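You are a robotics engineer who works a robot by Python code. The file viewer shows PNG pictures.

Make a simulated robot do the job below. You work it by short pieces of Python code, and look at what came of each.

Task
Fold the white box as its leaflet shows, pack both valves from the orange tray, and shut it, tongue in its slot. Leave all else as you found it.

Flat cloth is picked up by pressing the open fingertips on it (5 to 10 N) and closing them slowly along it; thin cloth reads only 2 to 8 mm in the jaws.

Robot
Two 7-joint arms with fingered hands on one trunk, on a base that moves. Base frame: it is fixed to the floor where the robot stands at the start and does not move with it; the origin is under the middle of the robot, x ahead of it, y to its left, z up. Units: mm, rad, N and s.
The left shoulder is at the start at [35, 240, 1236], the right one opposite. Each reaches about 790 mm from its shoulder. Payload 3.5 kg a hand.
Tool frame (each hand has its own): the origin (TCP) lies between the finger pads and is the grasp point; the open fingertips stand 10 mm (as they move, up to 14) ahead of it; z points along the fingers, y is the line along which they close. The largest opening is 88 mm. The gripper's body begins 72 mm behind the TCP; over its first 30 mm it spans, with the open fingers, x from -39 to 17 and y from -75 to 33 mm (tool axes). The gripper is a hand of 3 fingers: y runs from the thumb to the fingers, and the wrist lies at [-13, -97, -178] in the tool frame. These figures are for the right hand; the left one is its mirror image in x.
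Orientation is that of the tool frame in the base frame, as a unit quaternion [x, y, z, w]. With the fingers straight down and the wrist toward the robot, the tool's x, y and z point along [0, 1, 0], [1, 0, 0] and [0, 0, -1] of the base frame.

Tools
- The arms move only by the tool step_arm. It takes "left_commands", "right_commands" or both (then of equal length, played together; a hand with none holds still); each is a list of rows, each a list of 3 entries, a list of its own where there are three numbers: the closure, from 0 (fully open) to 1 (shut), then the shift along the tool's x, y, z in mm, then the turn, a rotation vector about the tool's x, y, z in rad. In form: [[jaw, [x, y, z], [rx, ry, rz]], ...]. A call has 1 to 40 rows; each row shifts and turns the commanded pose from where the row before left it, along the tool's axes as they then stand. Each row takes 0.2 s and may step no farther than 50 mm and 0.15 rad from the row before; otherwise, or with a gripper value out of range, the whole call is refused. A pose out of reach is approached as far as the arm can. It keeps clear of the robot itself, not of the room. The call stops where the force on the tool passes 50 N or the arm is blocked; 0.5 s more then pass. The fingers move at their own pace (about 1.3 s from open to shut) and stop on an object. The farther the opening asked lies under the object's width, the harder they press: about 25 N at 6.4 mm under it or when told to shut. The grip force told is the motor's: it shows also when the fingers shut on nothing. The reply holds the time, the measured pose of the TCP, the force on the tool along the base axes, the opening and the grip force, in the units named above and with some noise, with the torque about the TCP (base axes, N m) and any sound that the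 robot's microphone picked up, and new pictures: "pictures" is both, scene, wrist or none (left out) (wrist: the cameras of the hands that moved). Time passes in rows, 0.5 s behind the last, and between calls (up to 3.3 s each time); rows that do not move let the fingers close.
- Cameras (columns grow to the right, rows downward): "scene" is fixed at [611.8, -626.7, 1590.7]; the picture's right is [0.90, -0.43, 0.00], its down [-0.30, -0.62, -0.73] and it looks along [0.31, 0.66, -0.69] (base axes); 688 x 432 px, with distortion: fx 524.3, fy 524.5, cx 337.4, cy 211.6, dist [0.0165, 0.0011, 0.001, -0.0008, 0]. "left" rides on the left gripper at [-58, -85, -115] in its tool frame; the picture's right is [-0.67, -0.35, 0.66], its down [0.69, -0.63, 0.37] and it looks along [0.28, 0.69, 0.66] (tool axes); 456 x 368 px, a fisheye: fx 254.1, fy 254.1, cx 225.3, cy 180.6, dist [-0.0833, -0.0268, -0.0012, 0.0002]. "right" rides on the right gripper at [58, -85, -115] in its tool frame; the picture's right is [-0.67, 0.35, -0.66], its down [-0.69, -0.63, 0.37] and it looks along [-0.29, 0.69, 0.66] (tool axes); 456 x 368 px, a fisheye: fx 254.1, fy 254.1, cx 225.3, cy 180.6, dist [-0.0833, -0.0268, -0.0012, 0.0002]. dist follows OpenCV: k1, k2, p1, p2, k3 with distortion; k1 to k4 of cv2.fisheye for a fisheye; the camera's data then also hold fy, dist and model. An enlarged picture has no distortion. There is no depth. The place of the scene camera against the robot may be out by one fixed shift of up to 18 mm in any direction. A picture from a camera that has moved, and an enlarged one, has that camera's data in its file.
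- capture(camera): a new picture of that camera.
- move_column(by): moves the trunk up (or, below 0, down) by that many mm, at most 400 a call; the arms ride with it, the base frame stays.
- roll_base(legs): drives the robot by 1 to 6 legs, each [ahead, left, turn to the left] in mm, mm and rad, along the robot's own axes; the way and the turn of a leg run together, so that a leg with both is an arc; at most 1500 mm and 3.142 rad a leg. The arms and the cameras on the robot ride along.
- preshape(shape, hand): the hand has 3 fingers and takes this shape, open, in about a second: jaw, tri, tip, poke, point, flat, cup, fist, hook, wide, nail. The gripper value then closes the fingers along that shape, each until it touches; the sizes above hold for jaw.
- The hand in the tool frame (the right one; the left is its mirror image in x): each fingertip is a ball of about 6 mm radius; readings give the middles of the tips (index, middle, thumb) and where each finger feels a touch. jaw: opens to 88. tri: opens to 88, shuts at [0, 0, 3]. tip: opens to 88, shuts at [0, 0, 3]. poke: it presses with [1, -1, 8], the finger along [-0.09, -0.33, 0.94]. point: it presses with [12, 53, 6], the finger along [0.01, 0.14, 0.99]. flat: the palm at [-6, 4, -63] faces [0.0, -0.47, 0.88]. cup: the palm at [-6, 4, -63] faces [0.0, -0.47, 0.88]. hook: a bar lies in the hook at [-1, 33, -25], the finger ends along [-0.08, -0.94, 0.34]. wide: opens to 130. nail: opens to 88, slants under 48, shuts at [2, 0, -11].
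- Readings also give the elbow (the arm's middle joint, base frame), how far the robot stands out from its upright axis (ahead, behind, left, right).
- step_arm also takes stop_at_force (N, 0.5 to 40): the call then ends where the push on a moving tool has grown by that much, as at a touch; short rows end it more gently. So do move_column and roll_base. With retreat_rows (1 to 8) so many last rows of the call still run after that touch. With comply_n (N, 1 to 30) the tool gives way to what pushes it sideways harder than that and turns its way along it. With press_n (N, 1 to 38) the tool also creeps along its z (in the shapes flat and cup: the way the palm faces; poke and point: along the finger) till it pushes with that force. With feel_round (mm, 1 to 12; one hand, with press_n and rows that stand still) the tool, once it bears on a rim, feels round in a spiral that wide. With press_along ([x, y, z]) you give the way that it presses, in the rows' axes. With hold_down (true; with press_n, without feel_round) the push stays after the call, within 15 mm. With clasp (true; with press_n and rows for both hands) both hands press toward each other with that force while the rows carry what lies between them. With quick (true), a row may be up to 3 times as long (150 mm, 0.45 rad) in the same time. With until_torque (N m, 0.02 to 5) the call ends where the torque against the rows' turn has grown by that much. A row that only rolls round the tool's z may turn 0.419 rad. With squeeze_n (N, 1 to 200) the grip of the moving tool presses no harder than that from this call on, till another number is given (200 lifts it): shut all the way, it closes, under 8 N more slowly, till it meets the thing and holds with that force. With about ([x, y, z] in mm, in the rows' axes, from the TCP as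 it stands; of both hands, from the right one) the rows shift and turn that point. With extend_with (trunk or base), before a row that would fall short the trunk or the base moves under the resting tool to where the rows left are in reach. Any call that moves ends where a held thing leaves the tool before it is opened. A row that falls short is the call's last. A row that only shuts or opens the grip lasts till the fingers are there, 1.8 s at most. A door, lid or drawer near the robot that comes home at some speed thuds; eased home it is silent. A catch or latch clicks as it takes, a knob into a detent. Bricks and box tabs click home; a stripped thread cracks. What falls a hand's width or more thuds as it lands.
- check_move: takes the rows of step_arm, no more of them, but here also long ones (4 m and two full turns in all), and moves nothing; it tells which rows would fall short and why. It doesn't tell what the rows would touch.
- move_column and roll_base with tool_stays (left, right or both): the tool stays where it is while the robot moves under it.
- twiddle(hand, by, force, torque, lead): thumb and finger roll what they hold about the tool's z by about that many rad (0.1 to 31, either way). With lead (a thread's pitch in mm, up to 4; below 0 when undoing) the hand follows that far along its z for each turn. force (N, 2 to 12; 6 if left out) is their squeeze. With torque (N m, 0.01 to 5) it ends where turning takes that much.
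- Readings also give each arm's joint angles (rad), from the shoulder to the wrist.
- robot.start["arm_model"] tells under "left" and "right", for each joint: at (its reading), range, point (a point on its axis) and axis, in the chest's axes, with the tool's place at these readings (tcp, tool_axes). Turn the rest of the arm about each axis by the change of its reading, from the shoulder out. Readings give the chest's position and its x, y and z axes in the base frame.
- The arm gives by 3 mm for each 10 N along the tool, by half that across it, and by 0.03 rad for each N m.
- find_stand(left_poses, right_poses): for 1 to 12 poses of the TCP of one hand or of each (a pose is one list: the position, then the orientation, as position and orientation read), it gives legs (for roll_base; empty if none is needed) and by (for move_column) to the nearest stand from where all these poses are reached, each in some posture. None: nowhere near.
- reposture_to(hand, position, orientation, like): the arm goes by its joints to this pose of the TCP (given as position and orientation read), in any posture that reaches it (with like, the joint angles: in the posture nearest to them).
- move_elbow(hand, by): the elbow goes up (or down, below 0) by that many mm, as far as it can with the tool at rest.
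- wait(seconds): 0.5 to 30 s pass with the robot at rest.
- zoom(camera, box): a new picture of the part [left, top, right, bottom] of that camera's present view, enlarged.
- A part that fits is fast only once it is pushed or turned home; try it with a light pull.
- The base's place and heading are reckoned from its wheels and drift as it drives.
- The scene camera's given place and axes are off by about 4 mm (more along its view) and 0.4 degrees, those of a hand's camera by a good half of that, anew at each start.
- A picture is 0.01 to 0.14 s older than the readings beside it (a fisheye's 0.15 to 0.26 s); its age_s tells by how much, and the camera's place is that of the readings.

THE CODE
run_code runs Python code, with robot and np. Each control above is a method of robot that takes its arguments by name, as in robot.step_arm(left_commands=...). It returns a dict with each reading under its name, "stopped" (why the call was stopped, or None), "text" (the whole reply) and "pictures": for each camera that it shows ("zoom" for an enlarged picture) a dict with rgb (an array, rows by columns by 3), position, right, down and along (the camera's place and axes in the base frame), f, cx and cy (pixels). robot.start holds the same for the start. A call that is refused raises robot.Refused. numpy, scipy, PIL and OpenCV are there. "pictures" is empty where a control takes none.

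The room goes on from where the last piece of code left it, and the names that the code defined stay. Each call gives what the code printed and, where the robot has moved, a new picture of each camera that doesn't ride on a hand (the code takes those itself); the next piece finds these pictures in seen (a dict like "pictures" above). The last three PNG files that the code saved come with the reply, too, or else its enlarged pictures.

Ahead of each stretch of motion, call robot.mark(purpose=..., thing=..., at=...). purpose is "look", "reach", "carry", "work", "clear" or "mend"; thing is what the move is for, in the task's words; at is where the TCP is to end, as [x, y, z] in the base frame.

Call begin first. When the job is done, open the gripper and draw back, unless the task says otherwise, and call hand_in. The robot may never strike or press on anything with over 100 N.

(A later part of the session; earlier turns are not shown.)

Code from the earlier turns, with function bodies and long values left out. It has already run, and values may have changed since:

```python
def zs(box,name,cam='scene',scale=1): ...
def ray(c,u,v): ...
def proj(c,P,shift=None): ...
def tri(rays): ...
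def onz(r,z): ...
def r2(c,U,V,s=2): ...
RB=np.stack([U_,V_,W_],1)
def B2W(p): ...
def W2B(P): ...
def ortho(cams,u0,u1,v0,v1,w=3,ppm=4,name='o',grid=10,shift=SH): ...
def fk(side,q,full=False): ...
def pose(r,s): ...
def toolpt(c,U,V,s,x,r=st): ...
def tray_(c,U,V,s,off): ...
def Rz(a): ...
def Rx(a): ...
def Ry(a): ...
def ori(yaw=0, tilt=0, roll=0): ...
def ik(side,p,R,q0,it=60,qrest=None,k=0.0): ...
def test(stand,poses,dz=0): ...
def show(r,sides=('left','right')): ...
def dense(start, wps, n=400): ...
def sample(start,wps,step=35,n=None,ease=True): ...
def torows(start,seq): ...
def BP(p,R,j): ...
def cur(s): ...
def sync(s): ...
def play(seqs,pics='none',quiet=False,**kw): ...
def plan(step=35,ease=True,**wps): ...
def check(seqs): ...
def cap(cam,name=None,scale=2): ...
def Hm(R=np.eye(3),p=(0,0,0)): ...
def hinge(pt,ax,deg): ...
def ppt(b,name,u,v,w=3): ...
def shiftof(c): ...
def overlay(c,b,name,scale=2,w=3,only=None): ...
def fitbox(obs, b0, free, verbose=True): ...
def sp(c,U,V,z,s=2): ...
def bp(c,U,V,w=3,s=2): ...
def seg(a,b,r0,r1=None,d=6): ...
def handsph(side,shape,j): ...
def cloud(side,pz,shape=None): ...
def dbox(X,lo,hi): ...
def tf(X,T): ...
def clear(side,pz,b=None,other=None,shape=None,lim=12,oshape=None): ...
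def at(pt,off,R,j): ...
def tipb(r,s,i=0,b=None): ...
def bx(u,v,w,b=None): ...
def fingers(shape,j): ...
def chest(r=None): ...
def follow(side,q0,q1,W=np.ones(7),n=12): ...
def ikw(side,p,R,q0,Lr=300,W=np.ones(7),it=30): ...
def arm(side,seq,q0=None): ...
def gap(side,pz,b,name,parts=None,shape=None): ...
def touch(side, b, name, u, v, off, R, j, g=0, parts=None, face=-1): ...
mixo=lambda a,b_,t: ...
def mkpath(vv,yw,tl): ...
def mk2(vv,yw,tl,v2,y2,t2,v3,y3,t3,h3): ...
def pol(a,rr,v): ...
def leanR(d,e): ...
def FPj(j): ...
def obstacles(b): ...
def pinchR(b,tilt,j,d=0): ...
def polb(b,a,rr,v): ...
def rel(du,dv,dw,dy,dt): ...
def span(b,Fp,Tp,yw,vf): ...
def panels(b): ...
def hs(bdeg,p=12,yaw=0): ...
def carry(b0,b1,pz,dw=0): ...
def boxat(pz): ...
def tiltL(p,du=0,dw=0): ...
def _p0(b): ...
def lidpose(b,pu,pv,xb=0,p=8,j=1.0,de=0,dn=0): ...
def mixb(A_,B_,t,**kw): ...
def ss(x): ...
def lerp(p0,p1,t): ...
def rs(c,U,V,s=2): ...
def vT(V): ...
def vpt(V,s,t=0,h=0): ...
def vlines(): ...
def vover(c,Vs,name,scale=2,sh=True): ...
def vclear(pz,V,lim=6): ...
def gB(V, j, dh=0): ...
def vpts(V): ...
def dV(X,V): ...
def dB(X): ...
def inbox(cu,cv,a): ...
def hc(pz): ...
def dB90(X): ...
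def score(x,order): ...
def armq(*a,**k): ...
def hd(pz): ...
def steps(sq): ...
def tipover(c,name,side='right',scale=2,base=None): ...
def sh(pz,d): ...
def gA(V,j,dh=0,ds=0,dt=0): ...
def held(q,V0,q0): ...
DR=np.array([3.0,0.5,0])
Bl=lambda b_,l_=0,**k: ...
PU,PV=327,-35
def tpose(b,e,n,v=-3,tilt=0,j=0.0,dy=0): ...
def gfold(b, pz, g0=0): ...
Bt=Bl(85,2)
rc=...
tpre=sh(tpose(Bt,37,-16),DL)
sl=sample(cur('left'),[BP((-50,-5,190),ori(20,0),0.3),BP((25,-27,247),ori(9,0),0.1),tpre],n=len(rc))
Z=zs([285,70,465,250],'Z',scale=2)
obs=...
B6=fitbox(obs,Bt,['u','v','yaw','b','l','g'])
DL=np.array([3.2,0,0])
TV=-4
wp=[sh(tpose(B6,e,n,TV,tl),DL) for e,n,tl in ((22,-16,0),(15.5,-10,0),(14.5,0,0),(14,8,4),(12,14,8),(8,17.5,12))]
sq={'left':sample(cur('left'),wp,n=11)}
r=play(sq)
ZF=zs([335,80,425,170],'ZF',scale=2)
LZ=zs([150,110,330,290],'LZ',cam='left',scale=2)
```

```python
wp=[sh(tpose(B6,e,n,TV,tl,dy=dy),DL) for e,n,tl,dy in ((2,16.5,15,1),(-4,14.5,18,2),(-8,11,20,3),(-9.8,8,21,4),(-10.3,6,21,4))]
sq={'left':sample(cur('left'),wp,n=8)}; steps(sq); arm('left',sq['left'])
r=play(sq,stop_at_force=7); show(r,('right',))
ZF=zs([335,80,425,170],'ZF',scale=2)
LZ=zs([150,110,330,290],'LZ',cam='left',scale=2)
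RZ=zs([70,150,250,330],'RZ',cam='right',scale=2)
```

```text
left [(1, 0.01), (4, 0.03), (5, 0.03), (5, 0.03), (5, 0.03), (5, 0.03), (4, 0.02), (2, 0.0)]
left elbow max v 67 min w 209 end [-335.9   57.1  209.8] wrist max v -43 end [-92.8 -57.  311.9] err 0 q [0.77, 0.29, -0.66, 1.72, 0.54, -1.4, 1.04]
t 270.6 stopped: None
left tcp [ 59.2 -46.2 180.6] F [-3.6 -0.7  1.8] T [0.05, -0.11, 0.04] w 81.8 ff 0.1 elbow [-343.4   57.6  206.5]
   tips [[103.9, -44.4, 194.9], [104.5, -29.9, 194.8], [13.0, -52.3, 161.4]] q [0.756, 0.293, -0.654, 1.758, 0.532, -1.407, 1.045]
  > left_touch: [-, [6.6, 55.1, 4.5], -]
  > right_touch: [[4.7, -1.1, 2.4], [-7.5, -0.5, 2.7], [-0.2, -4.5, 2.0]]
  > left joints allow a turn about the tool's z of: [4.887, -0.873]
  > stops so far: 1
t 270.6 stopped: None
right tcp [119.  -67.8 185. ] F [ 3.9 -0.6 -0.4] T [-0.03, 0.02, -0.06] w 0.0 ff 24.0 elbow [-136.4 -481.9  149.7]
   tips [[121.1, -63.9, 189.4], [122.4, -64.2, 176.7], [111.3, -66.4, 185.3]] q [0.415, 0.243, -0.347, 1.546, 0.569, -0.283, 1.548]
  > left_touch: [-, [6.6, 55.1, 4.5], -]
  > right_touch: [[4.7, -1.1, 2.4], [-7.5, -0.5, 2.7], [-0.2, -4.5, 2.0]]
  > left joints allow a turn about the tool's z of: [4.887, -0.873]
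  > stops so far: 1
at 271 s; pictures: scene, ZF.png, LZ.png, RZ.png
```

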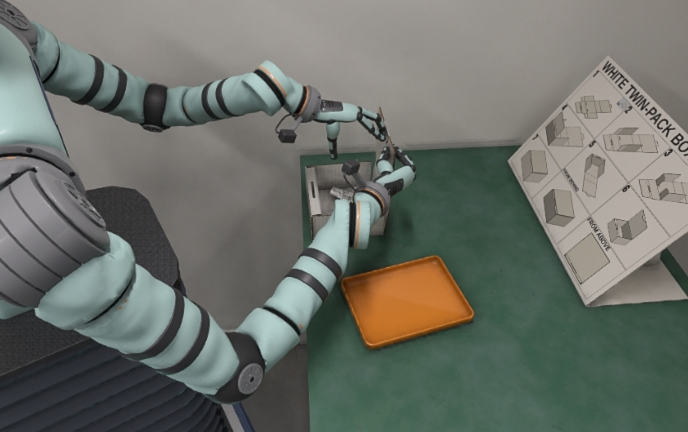

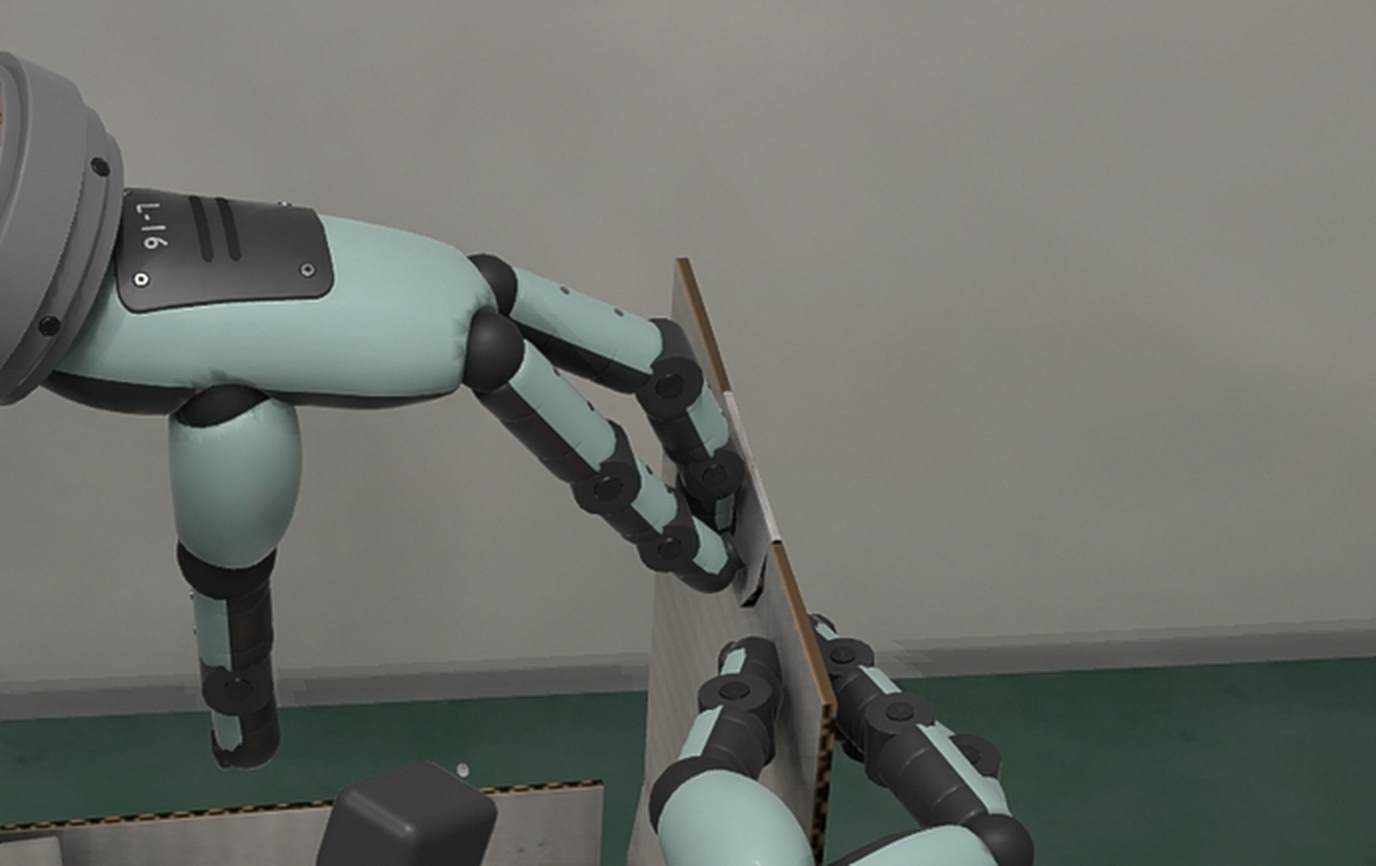

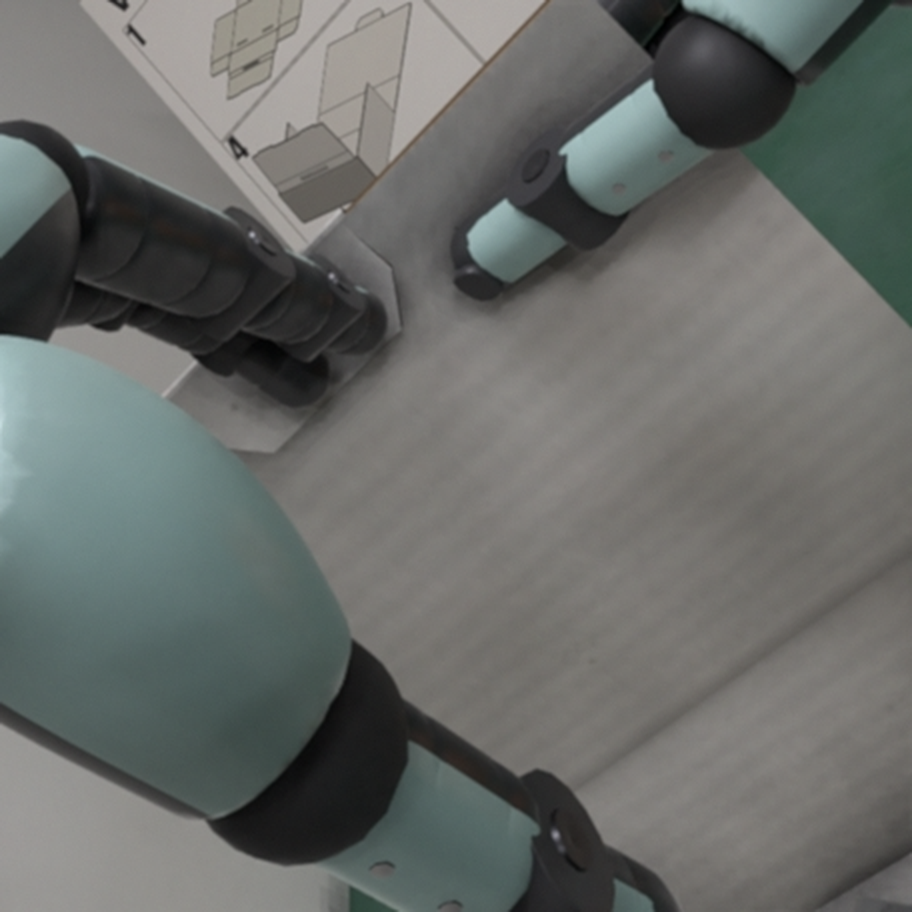

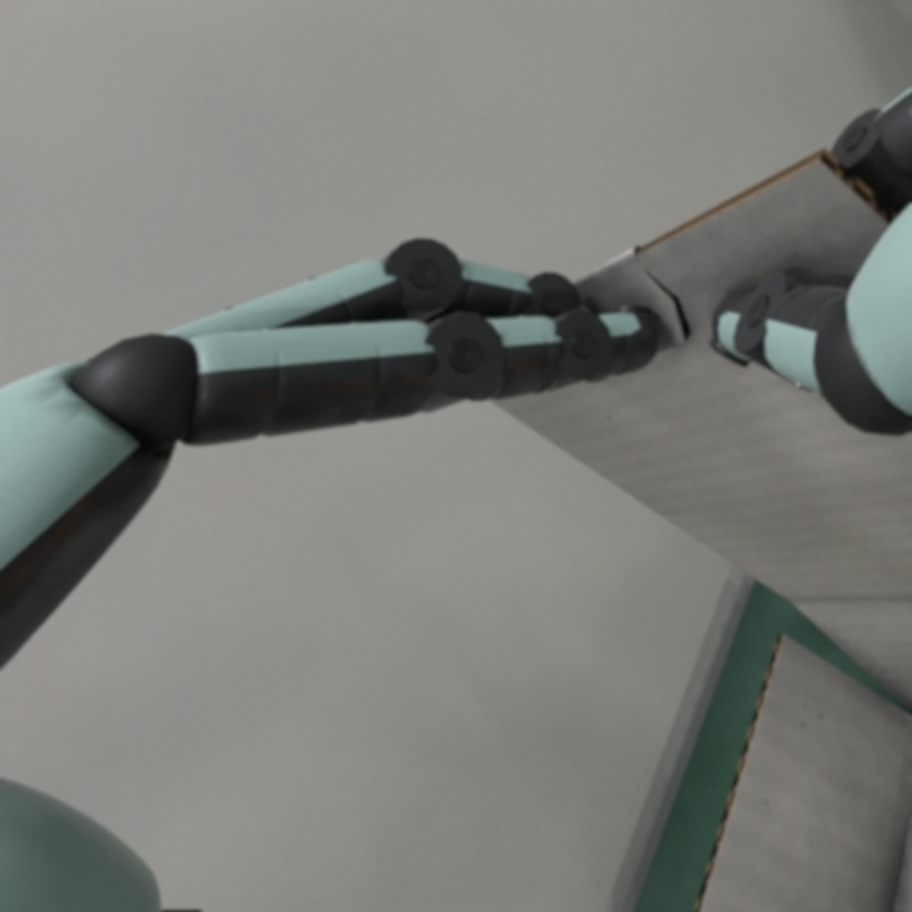

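```python
Bn=lambda b_,l_,**k: dict(B6,u=-39.5,v=-44.5,b=b_,l=l_,g=88,**k)
# right: keep the present grip on the lid
Rc=cur('right')
def lidcarry(b0,b1,pz,xb=0):
    T=panels(b1)['l'][0]@np.linalg.inv(panels(b0)['l'][0]); R=T[:3,:3]@RB.T@pz[1]
    return BP(T[:3,:3]@(W2B(pz[0])-DR)+T[:3,3]+DR,R@Rz(-xb),pz[2])
b0=Bn(78,14.5)
keys=[(78,14.5),(81,20),(84.5,30),(87,42)]
rw=[lidcarry(b0,Bn(*k),Rc,xb) for k,xb in zip(keys[1:],(1,1,0))]
print([W2B(q[0]).round(1) for q in rw],[(RB.T@q[1])[:,1].round(2) for q in rw])
sr=[Rc]*5+sample(Rc,rw,n=10)+[rw[-1]]*2
BH=Bn(87,42)
FPj=lambda j:(2,50-47*j,2.7)
def fpose(P,tilt,j,dy=4): return sh(at(P,FPj(j),ori(B6['yaw']+dy,tilt),j),DL)
def onlid(b,pu,gap_,tilt,j=0.2,pv=8): return fpose(ppt(b,'l',pu,pv,-7-gap_),tilt,j)
la=sample(cur('left'),[sh(tpose(B6,-6,16,TV,19,dy=4),DL),sh(tpose(B6,4,21,TV+2,14,dy=4),DL),sh(tpose(B6,20,22,TV+5,8,dy=4),DL)],n=6,ease=False)
land=onlid(BH,332,3,-8)
lb=sample(la[-1],[fpose((82,-29,231),2,0.05),fpose((68,-29,222),-4,0.12),fpose((50,-30,196),-7,0.18),land],n=11)
sl=la+lb
sq={'left':sl,'right':sr}; steps(sq)
bs=[b0]*5+[Bn(*(np.array(keys[0])+(np.array(keys[-1])-keys[0])*np.clip((W2B(Rc[0])[0]-W2B(q[0])[0])/(W2B(Rc[0])[0]-W2B(rw[-1][0])[0]),0,1))) for q in sr[5:]]
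for q,o,b_ in list(zip(sl,sr,bs))[3:]: print(clear('left',sh(q,-DL),b_,other=o,lim=20))
arm('left',sl);arm('right',sr);check(sq); print(clear('right',rw[-1],BH,lim=45))
```

```text
[array([ 98.6, -70.7, 183.5]), array([ 68.8, -73.1, 176.3]), array([ 41.2, -75.4, 161.8])] [array([1. , 0.1, 0.1]), array([0.9, 0.1, 0.3]), array([0.8, 0.1, 0.6])]
left [(12, 0.03), (7, 0.04), (7, 0.04), (7, 0.04), (8, 0.04), (8, 0.04), (2, 0.01), (5, 0.03), (5, 0.04), (2, 0.04), (5, 0.04), (6, 0.04), (12, 0.02), (15, 0.02), (13, 0.01), (9, 0.01), (3, 0.0)]
right [(0, 0.0), (0, 0.0), (0, 0.0), (0, 0.0), (0, 0.0), (2, 0.02), (7, 0.06), (10, 0.08), (10, 0.08), (11, 0.08), (10, 0.08), (10, 0.08), (11, 0.08), (8, 0.06), (3, 0.02), (0, 0.0), (0, 0.0)]
middle-g:0 index-g:0 middle-l:17 index-l:17 index-o.thumb:34
middle-g:6 index-g:6 middle-l:20 index-l:20 index-o.thumb:38
middle-g:12 index-g:13 index-o.index:43
middle-g:14 index-g:15 middle-l:18 index-l:19 index-o.index:41
middle-g:18 index-g:18 index-o.index:41
index-o.index:43
index-o.index:44
index-o.index:44
index-o.index:44
index-o.index:40
index-o.index:33
middle-l:15 index-l:15 middle-g:17 index-g:17 index-o.index:27
middle-l:6 index-l:7 middle-g:12 index-g:12 index-o.index:24
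middle-l:4 index-l:4 index-g:10 middle-g:11 index-o.index:24
left elbow max v 57 min w 209 end [-306.    47.9  230.2] wrist max v -36 end [-69.7 -36.3 370.3] err 0 q [0.87, 0.22, -0.49, 1.66, 1.17, -2.13, 1.2]
right elbow max v -484 min w 133 end [-168.4 -500.9  133. ] wrist max v -254 end [ -18.6 -258.3   97.2] err 0 q [0.3, 0.24, -0.51, 1.45, 0.12, 0.43, 1.08]
every row is in reach
left fingertips at the last pose, as now bent (base frame): [[993.0, 102.0, 991.0], [998.0, 115.0, 990.0], [901.0, 131.0, 1006.0]]
right fingertips at the last pose, as now bent (base frame): [[971.0, 73.0, 987.0], [979.0, 70.0, 977.0], [966.0, 74.0, 978.0]]
thumb-l:-7 middle-l:-1 index-l:0 index-g:16 thumb-g:19 palm-l:26 middle-g:28 flange-tray:39
at 271 s; pictures: scene
```

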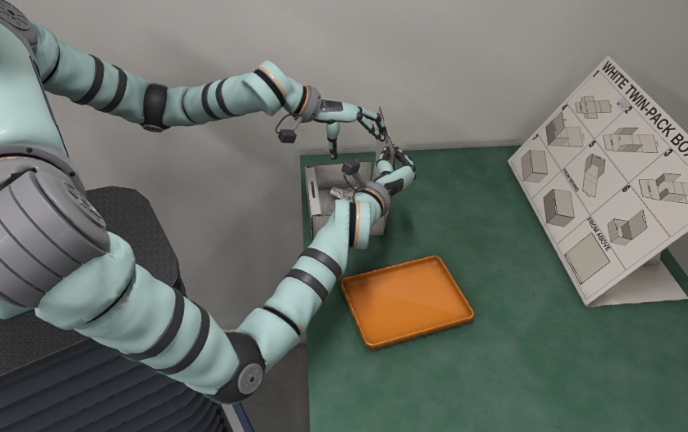

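```python
robot.mark(purpose='work',thing='white box lid',at=rw[-1][0].tolist())
r=play(sq)
Z=zs([275,105,425,245],'Z',scale=2)
R2=cap('right','right',2)
L2=cap('left','left',2)
```

```text
t 274.3 stopped: None
left tcp [  0.3 -37.8 179.9] F [ 0.3  0.  -0.6] T [0.01, -0.04, -0.02] w 73.3 ff 0.2 elbow [-308.6   52.2  229.6]
   tips [[40.4, -36.0, 170.5], [38.7, -23.0, 171.3], [-41.5, -43.9, 182.7]] q [0.866, 0.244, -0.51, 1.691, 1.187, -2.124, 1.22]
right tcp [ 39.4 -74.9 163.4] F [-0.2  0.4  1.4] T [0.01, -0.01, 0.0] w 0.0 ff 23.8 elbow [-169.7 -501.5  130.8]
   tips [[37.0, -72.2, 168.4], [46.6, -71.8, 158.0], [33.0, -73.5, 159.1]] q [0.293, 0.241, -0.508, 1.473, 0.131, 0.414, 1.07]
  > right_touch: [[4.3, -1.3, 2.5], [-9.1, -0.2, 2.9], [0.0, -4.4, 1.7]]
  > left joints allow a turn about the tool's z of: [2.094, -1.047]
  > right joints allow a turn about the tool's z of: [2.269, -4.712]
  > stops so far: 1
at 274 s; pictures: scene, Z.png, right.png, left.png
```

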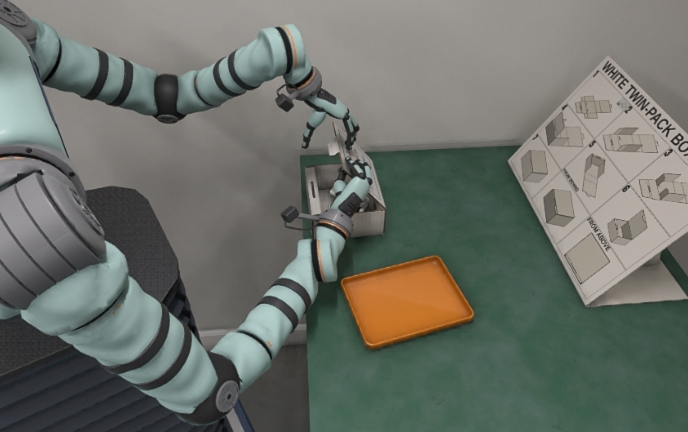

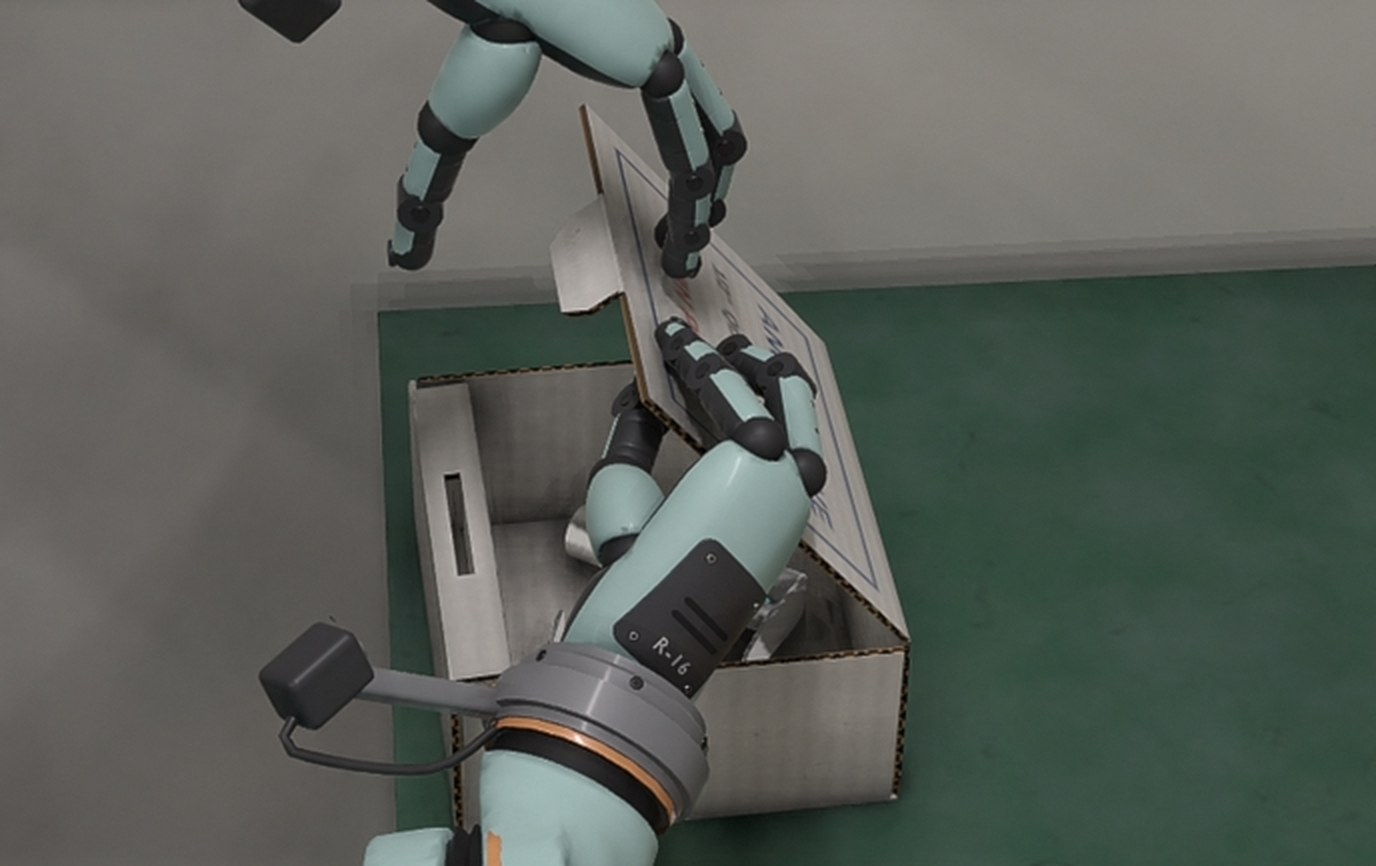

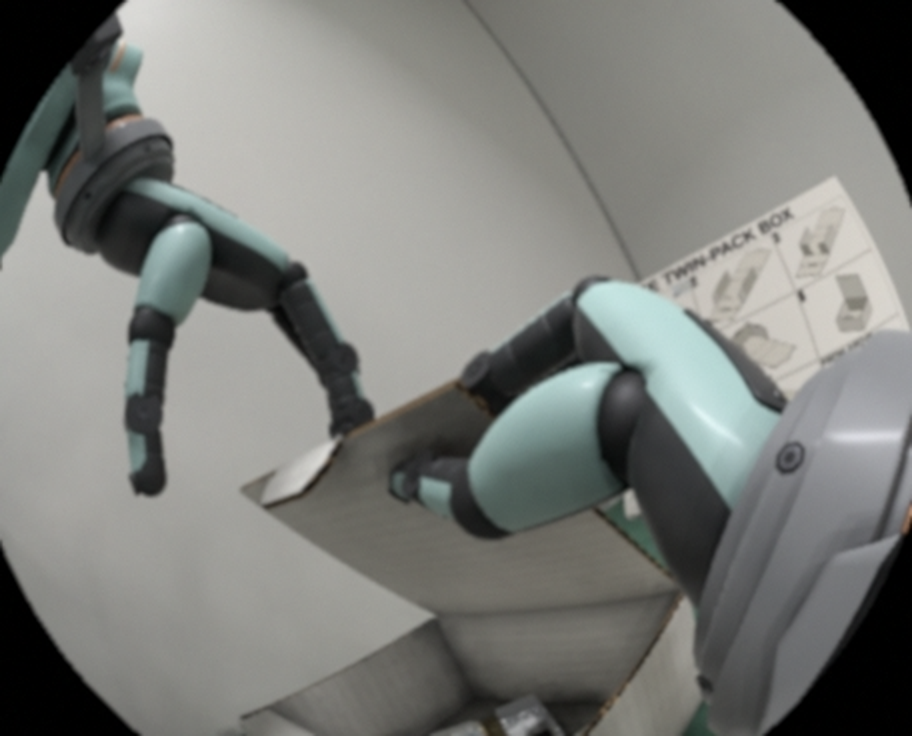

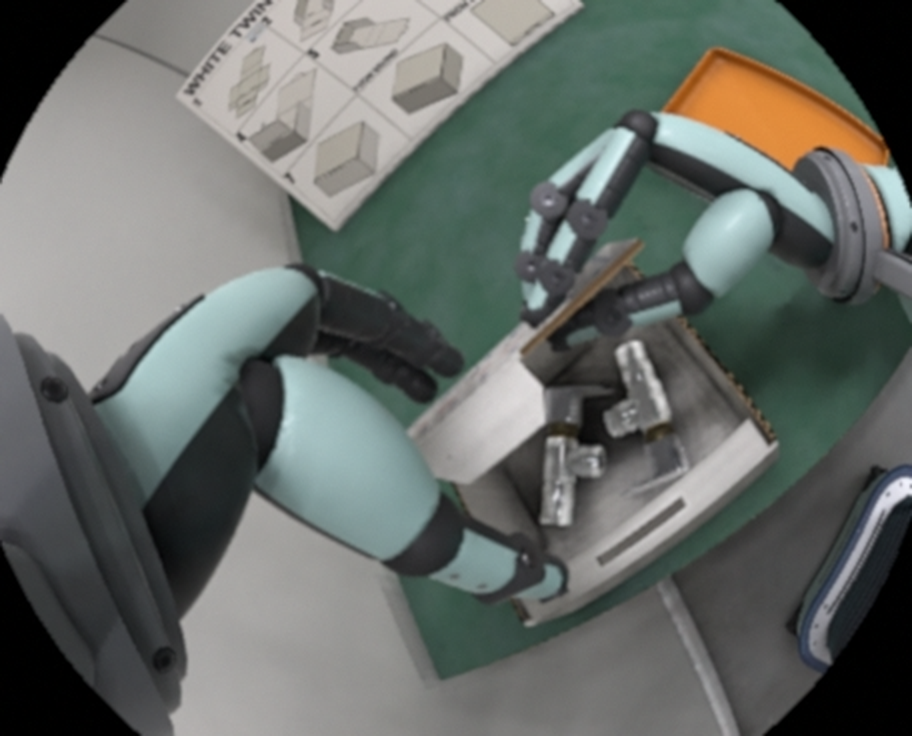

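```python
obs=[(Z,2,585,104,'l',347.2,76.3,0),(Z,2,650,400,'l',347.2,-76.3,0),(Z,2,826,342,'l',212.3,76.3,0),(Z,2,909,640,'l',212.3,-76.3,0),(Z,2,893,798,'sR',139.7,-76.5,0),(Z,2,550,250,'g',368,17,0),(Z,2,562,311,'g',368,-17,0),
(Z,2,443,474,'t',-75.5,25.3,0),(Z,2,459,473,'t',-81.1,25.3,0),(Z,2,458,574,'t',-75.5,-25.3,0),(Z,2,474,573,'t',-81.1,-25.3,0)]
B7=fitbox(obs,BH,['u','v','yaw','b','l','g'])
overlay(Z,B7,'ov',w=0)
def toBox(b,P): T=panels(b)['base'][0]; return (np.linalg.inv(T)@np.r_[P,1])[:3]
for U,V in ((443,474),(459,473),(458,574),(474,573)): print(toBox(B7,bp(Z,U,V,70.5)).round(1))
print('slot model',toBox(B7,ppt(B7,'t',-75.5,25.3,0)),toBox(B7,ppt(B7,'t',-81.1,25.3,0)))
ZS=zs([305,135,365,210],'ZS',scale=2); overlay(ZS,B7,'ZS',w=0,only=('g','t','l'))
```

```text
{'u': -37.21, 'v': -44.83, 'yaw': 5.01, 'f': 90, 't': 90, 'i': 90, 'sL': 89, 'sR': 89, 'eL': 90, 'eR': 90, 'pitch': 0, 'w': 0, 'roll': 0, 'b': 91.42, 'l': 37.44, 'g': 93.23} res [0.6 1.2 0.2 0.9 1.3 1.1 0.6 0.2 0.2 0.5 0.1]
[ 2.4 25.2 70.5]
[ 7.7 25.  70.5]
[  2.7 -25.3  70.5]
[  7.9 -25.4  70.5]
slot model [ 2.3 25.3 70.2] [ 7.9 25.3 70.2]
at 274 s; pictures: ov.png, ZS.png
```

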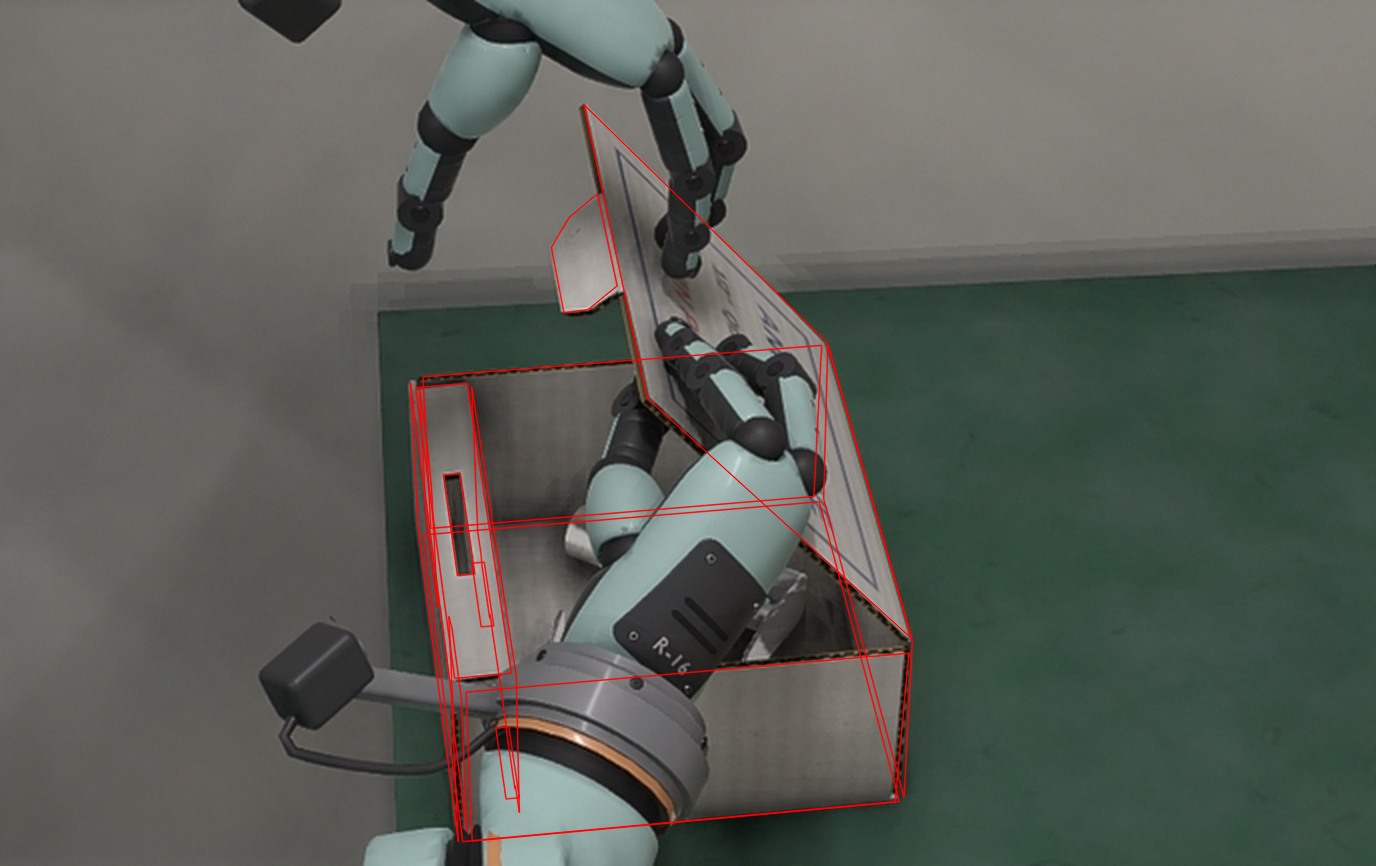

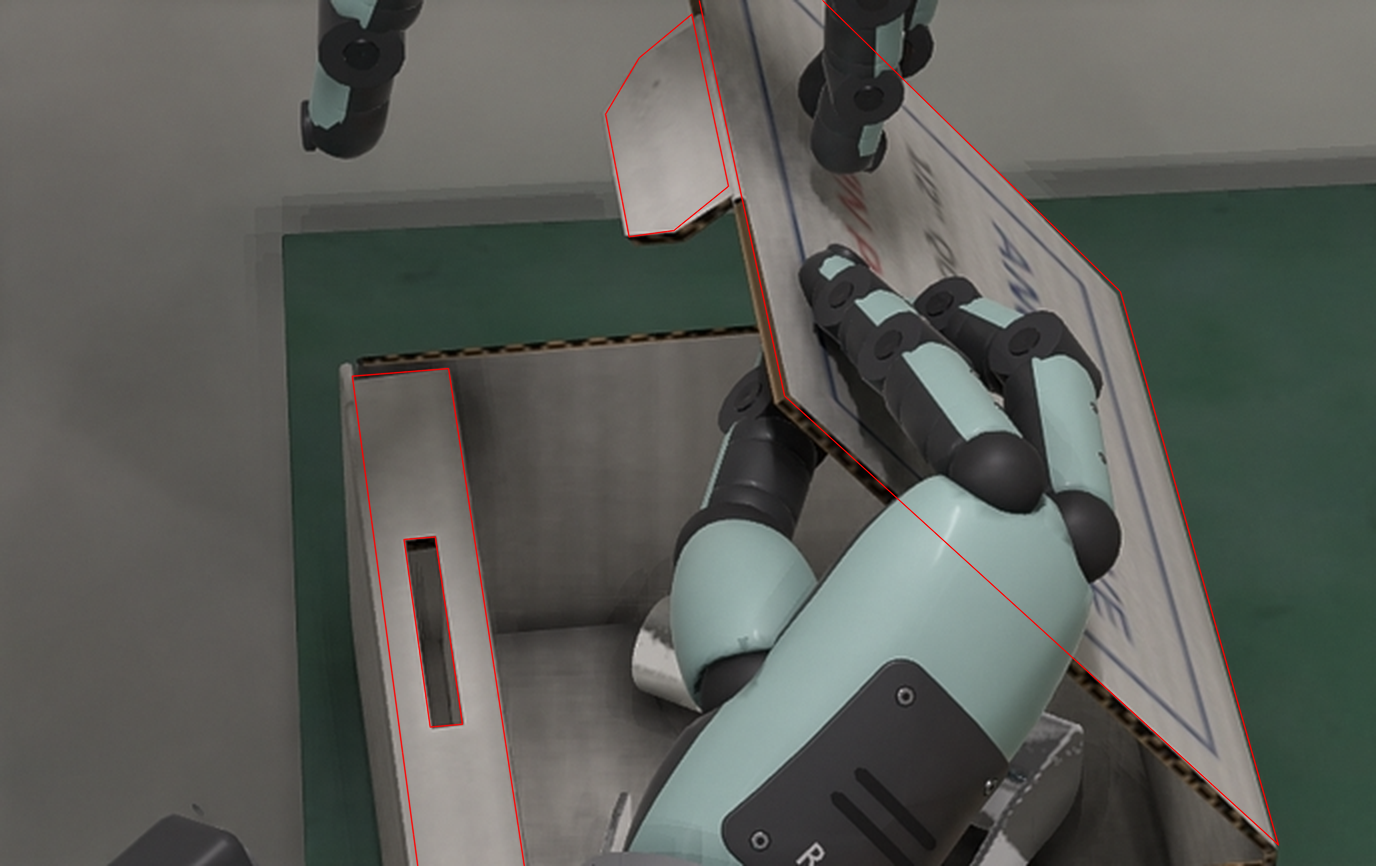

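```python
Bn=lambda b_,l_,**k: dict(B7,b=b_,l=l_,g=92,**k)
B6['yaw']=B7['yaw']
Rc=cur('right'); Rr=RB.T@Rc[1]
def rmove(d,j): return (Rc[0]+Rc[1]@np.array(d,float),Rc[1],j)
rout=(B2W((52,-178,172)),lerp(Rc,BP((0,0,0),hs(112,6,5),0),1)[1],0.4)
sr=[Rc]*2+[rmove((0,0,0),.88),rmove((0,0,-1),.72),rmove((0,0,-8),.6),rmove((0,1,-24),.5),rmove((0,2,-46),.45)]
sr+=sample(sr[-1],[rout],n=5,ease=False)[:-1]; sr+=[lerp(sr[-1],rout,.7),rout]
t0=onlid(Bn(91,37.5),330,1.5,-8)
sl=[lerp(cur('left'),t0,.6),t0]+[t0]*5
sl+=sample(t0,[onlid(Bn(90.7,50),329,1.5,-5),onlid(Bn(90.3,63),328,1.7,-2),onlid(Bn(90,75.5),327,2,1)],n=11)
sr+=[rout]*(len(sl)-len(sr))
sq={'left':sl,'right':sr}; steps(sq)
ls=[37.5]*7+list(np.interp([W2B(q[0])[2] for q in sl[7:]],[W2B(sl[-1][0])[2],W2B(t0[0])[2]],[75.5,37.5]))
print([clear('right',sh(o,-DR),Bn(91,l_),other=q,lim=10) for q,o,l_ in zip(sl,sr,ls)][3:12])
arm('left',sl);arm('right',sr)
robot.mark(purpose='work',thing='white box lid',at=sl[-1][0].tolist())
r=play(sq)
ZS=zs([290,150,400,245],'ZS',scale=2)
RZ=zs([60,190,240,368],'RZ',cam='right',scale=2)
LZ=zs([170,130,350,310],'LZ',cam='left',scale=2)
```

```text
left [(2, 0.0), (1, 0.0), (0, 0.0), (0, 0.0), (0, 0.0), (0, 0.0), (0, 0.0), (2, 0.0), (6, 0.01), (9, 0.02), (9, 0.02), (9, 0.02), (9, 0.02), (9, 0.02), (9, 0.02), (9, 0.02), (6, 0.01), (2, 0.0)]
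right [(0, 0.0), (0, 0.0), (0, 0.0), (1, 0.0), (7, 0.0), (16, 0.0), (22, 0.0), (12, 0.05), (12, 0.05), (12, 0.05), (12, 0.05), (8, 0.03), (3, 0.01), (0, 0.0), (0, 0.0), (0, 0.0), (0, 0.0), (0, 0.0)]
['thumb-l:6 index-o.index:23', 'index-o.index:31', 'index-o.index:47', '', '', '', '', '', '']
left elbow max v 61 min w 180 end [-385.9   60.8  180.1] wrist max v -37 end [-142.2  -45.5  289.2] err 0 q [0.6, 0.34, -0.63, 1.9, 0.85, -1.79, 1.12]
right elbow max v -501 min w 133 end [-186.9 -600.5  143.3] wrist max v -258 end [ -24.2 -363.6  141.2] err 0 q [0.09, 0.49, -0.4, 1.84, 0.33, 0.08, 1.29]
  off right [-1.7  2.6  1. ] 0.5
t 279.7 stopped: None
left tcp [-43.4 -41.5 113.5] F [0.3 0.  1.1] T [-0.02, -0.04, 0.02] w 73.3 ff 0.1 elbow [-388.6   64.6  180.4]
   tips [[-2.3, -39.2, 110.3], [-4.9, -25.6, 111.2], [-85.0, -48.1, 109.9]] q [0.588, 0.347, -0.625, 1.918, 0.857, -1.799, 1.124]
right tcp [  50.3 -175.4  173. ] F [0.1 0.1 0.2] T [-0.02, 0.01, 0.04] w 51.7 ff 0.1 elbow [-187.7 -601.3  143.6]
   tips [[77.8, -169.2, 189.4], [83.3, -170.7, 175.3], [19.6, -175.3, 160.4]] q [0.087, 0.485, -0.407, 1.857, 0.346, 0.056, 1.278]
  > left_touch: [-, [12.5, 42.3, 10.5], -]
  > left joints allow a turn about the tool's z of: [5.061, -1.047]
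  > right joints allow a turn about the tool's z of: [1.745, -5.061]
  > stops so far: 1
at 280 s; pictures: scene, ZS.png, RZ.png, LZ.png
```

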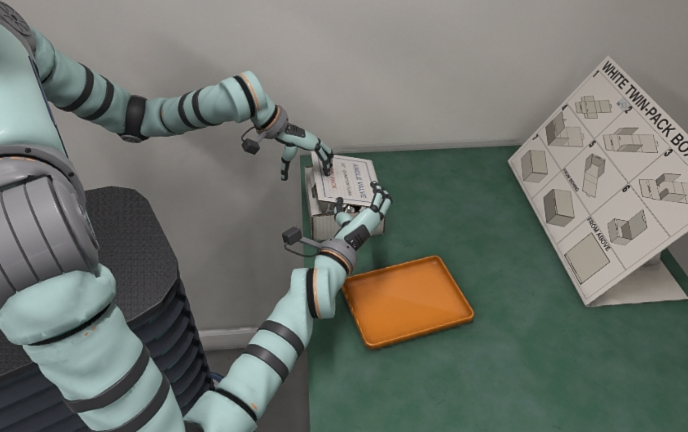

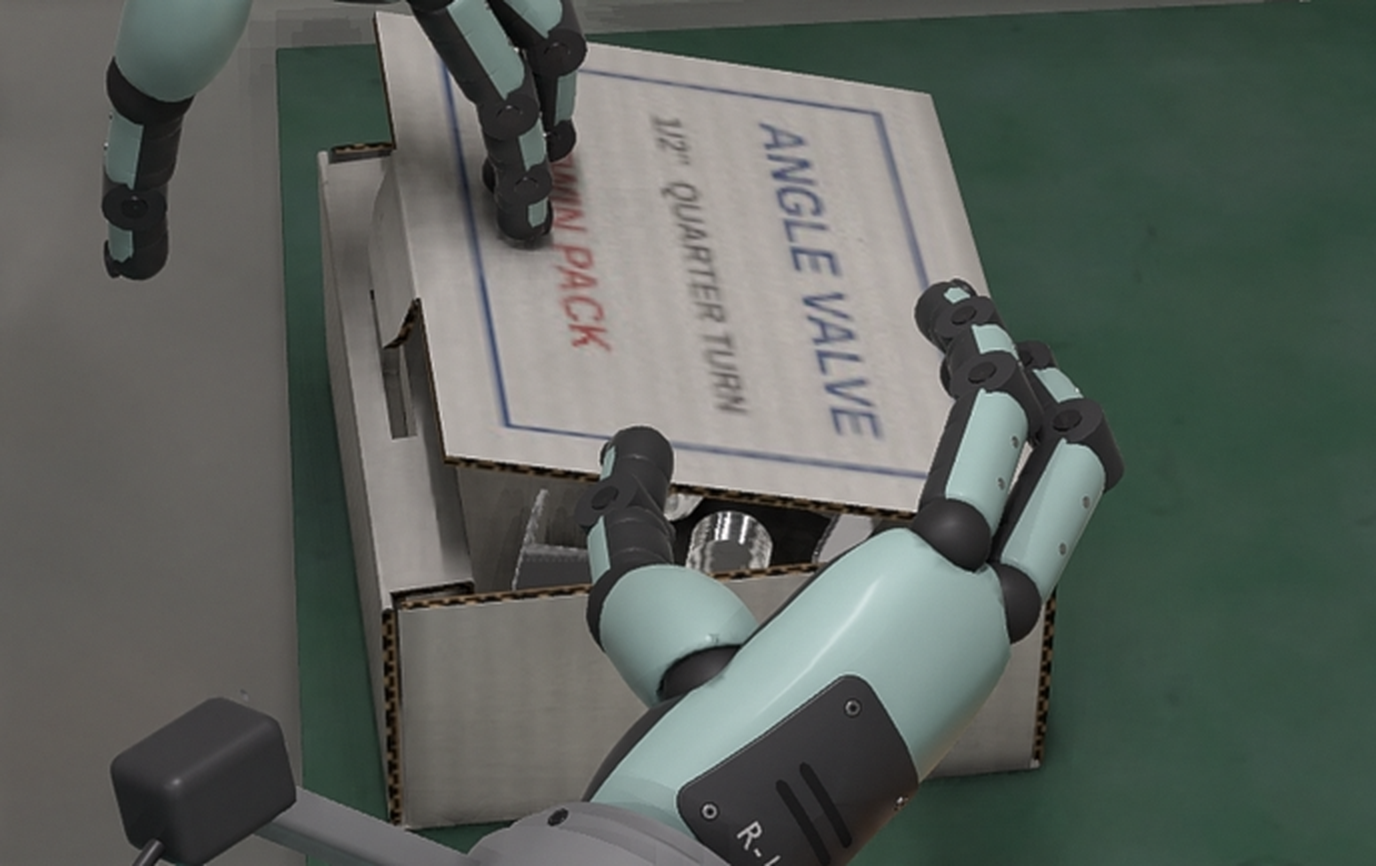

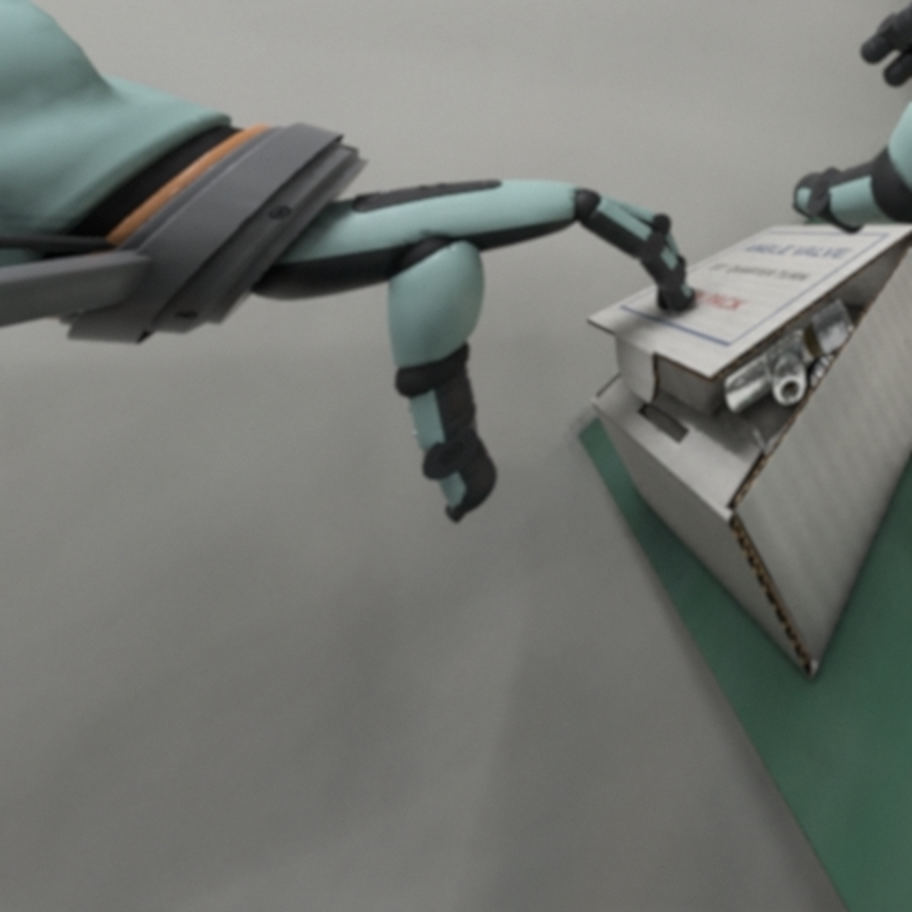

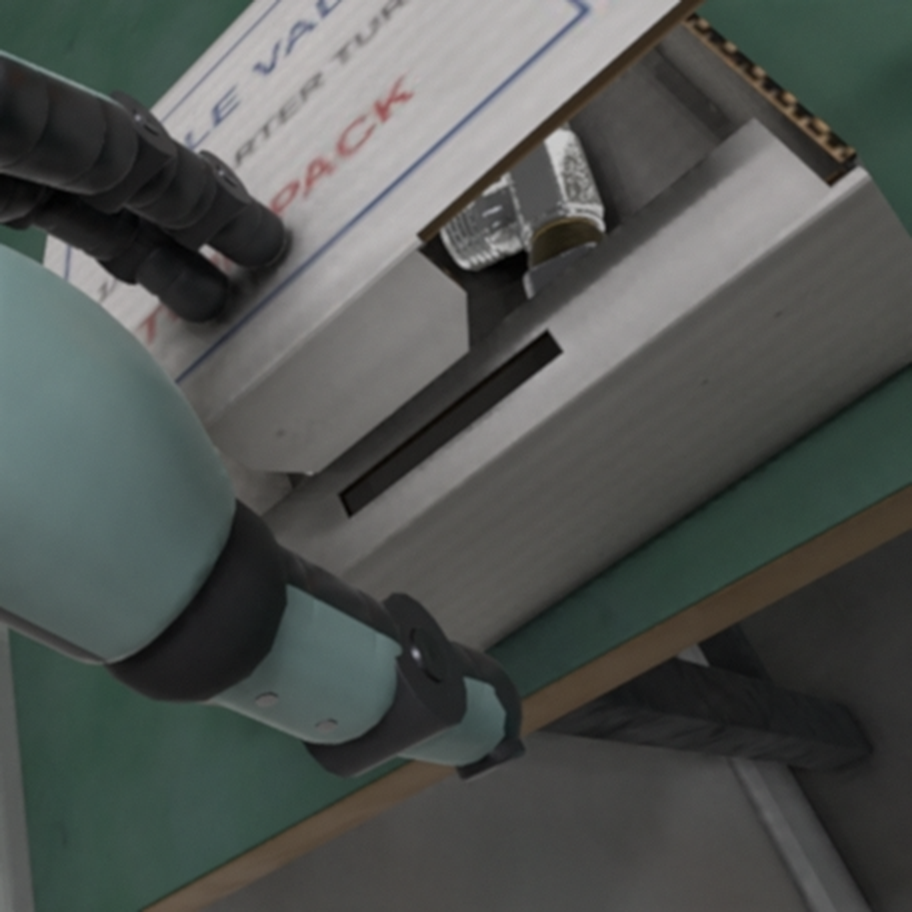

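```python
ZT=zs([305,170,335,200],'ZT',scale=2)
obs=[(ZS,2,376,13,'l',347.2,76.3,0),(ZS,2,447,455,'l',347.2,-76.3,0),(ZS,2,931,94,'l',212.3,76.3,0),(ZS,2,1035,768,'sR',139.7,-76.5,0),(ZS,2,384,345,'g',368,-17,0),
(ZS,2,371,291,'t',-75.5,25.3,0),(ZS,2,392,438,'t',-75.5,-25.3,0),(ZS,2,415,436,'t',-81.1,-25.3,0)]
B8=fitbox(obs,Bn(90,75),['u','v','yaw','b','l','g'])
for w_ in (0,3): print('tip',toBox(B8,ppt(B8,'g',368,-17,w_)).round(1))
# independent: triangulate the tip's right corner and the slot's corners from scene and left camera
for nm,a_,b_ in (('tip R outer',(384,345),(469,349)),('slot R front',(392,438),(563,351)),('slot R rear',(415,436),(548,330)),('slot L front',(371,291),(349,517))):
    P,e=tri([rs(ZS,*a_),rs(LZ,*b_)]); print(nm,toBox(B8,W2B(P)).round(1),np.round(e,1))
overlay(ZT,B8,'ZTo',w=0,only=('g','t','l'))
for l_ in (76,80,82,85,88,90): 
    b_=dict(B8,l=l_); print(l_,toBox(b_,ppt(b_,'g',368,0,1.5)).round(1),toBox(b_,ppt(b_,'l',348.3,0,1.5)).round(1))
```

```text
{'u': -37.61, 'v': -45.32, 'yaw': 5.24, 'f': 90, 't': 90, 'i': 90, 'sL': 89, 'sR': 89, 'eL': 90, 'eR': 90, 'pitch': 0, 'w': 0, 'roll': 0, 'b': 91.41, 'l': 73.12, 'g': 90.79} res [0.3 0.2 0.6 0.7 0.1 0.4 0.3 0.3]
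tip [  2.2 -17.   89.9]
tip [  5.1 -17.   89.1]
tip R outer [  2.  -17.8  90.3] [0.4 0.4]
slot R front [  2.4 -26.2  71. ] [0.1 0.1]
slot R rear [  7.5 -26.1  70.9] [0.1 0.1]
slot L front [ 2.6 25.2 69.9] [0.1 0.1]
76 [ 3.   0.  82.6] [  7.    0.  101.9]
80 [ 2.6  0.  73.1] [ 5.3  0.  92.6]
82 [ 2.7  0.  68.3] [ 4.7  0.  87.9]
85 [ 3.1  0.  61.1] [ 4.   0.  80.8]
88 [ 3.8  0.  54. ] [ 3.8  0.  73.7]
90 [ 4.6 -0.  49.2] [ 3.8  0.  68.9]
at 280 s; pictures: ZT.png, ZTo.png
```

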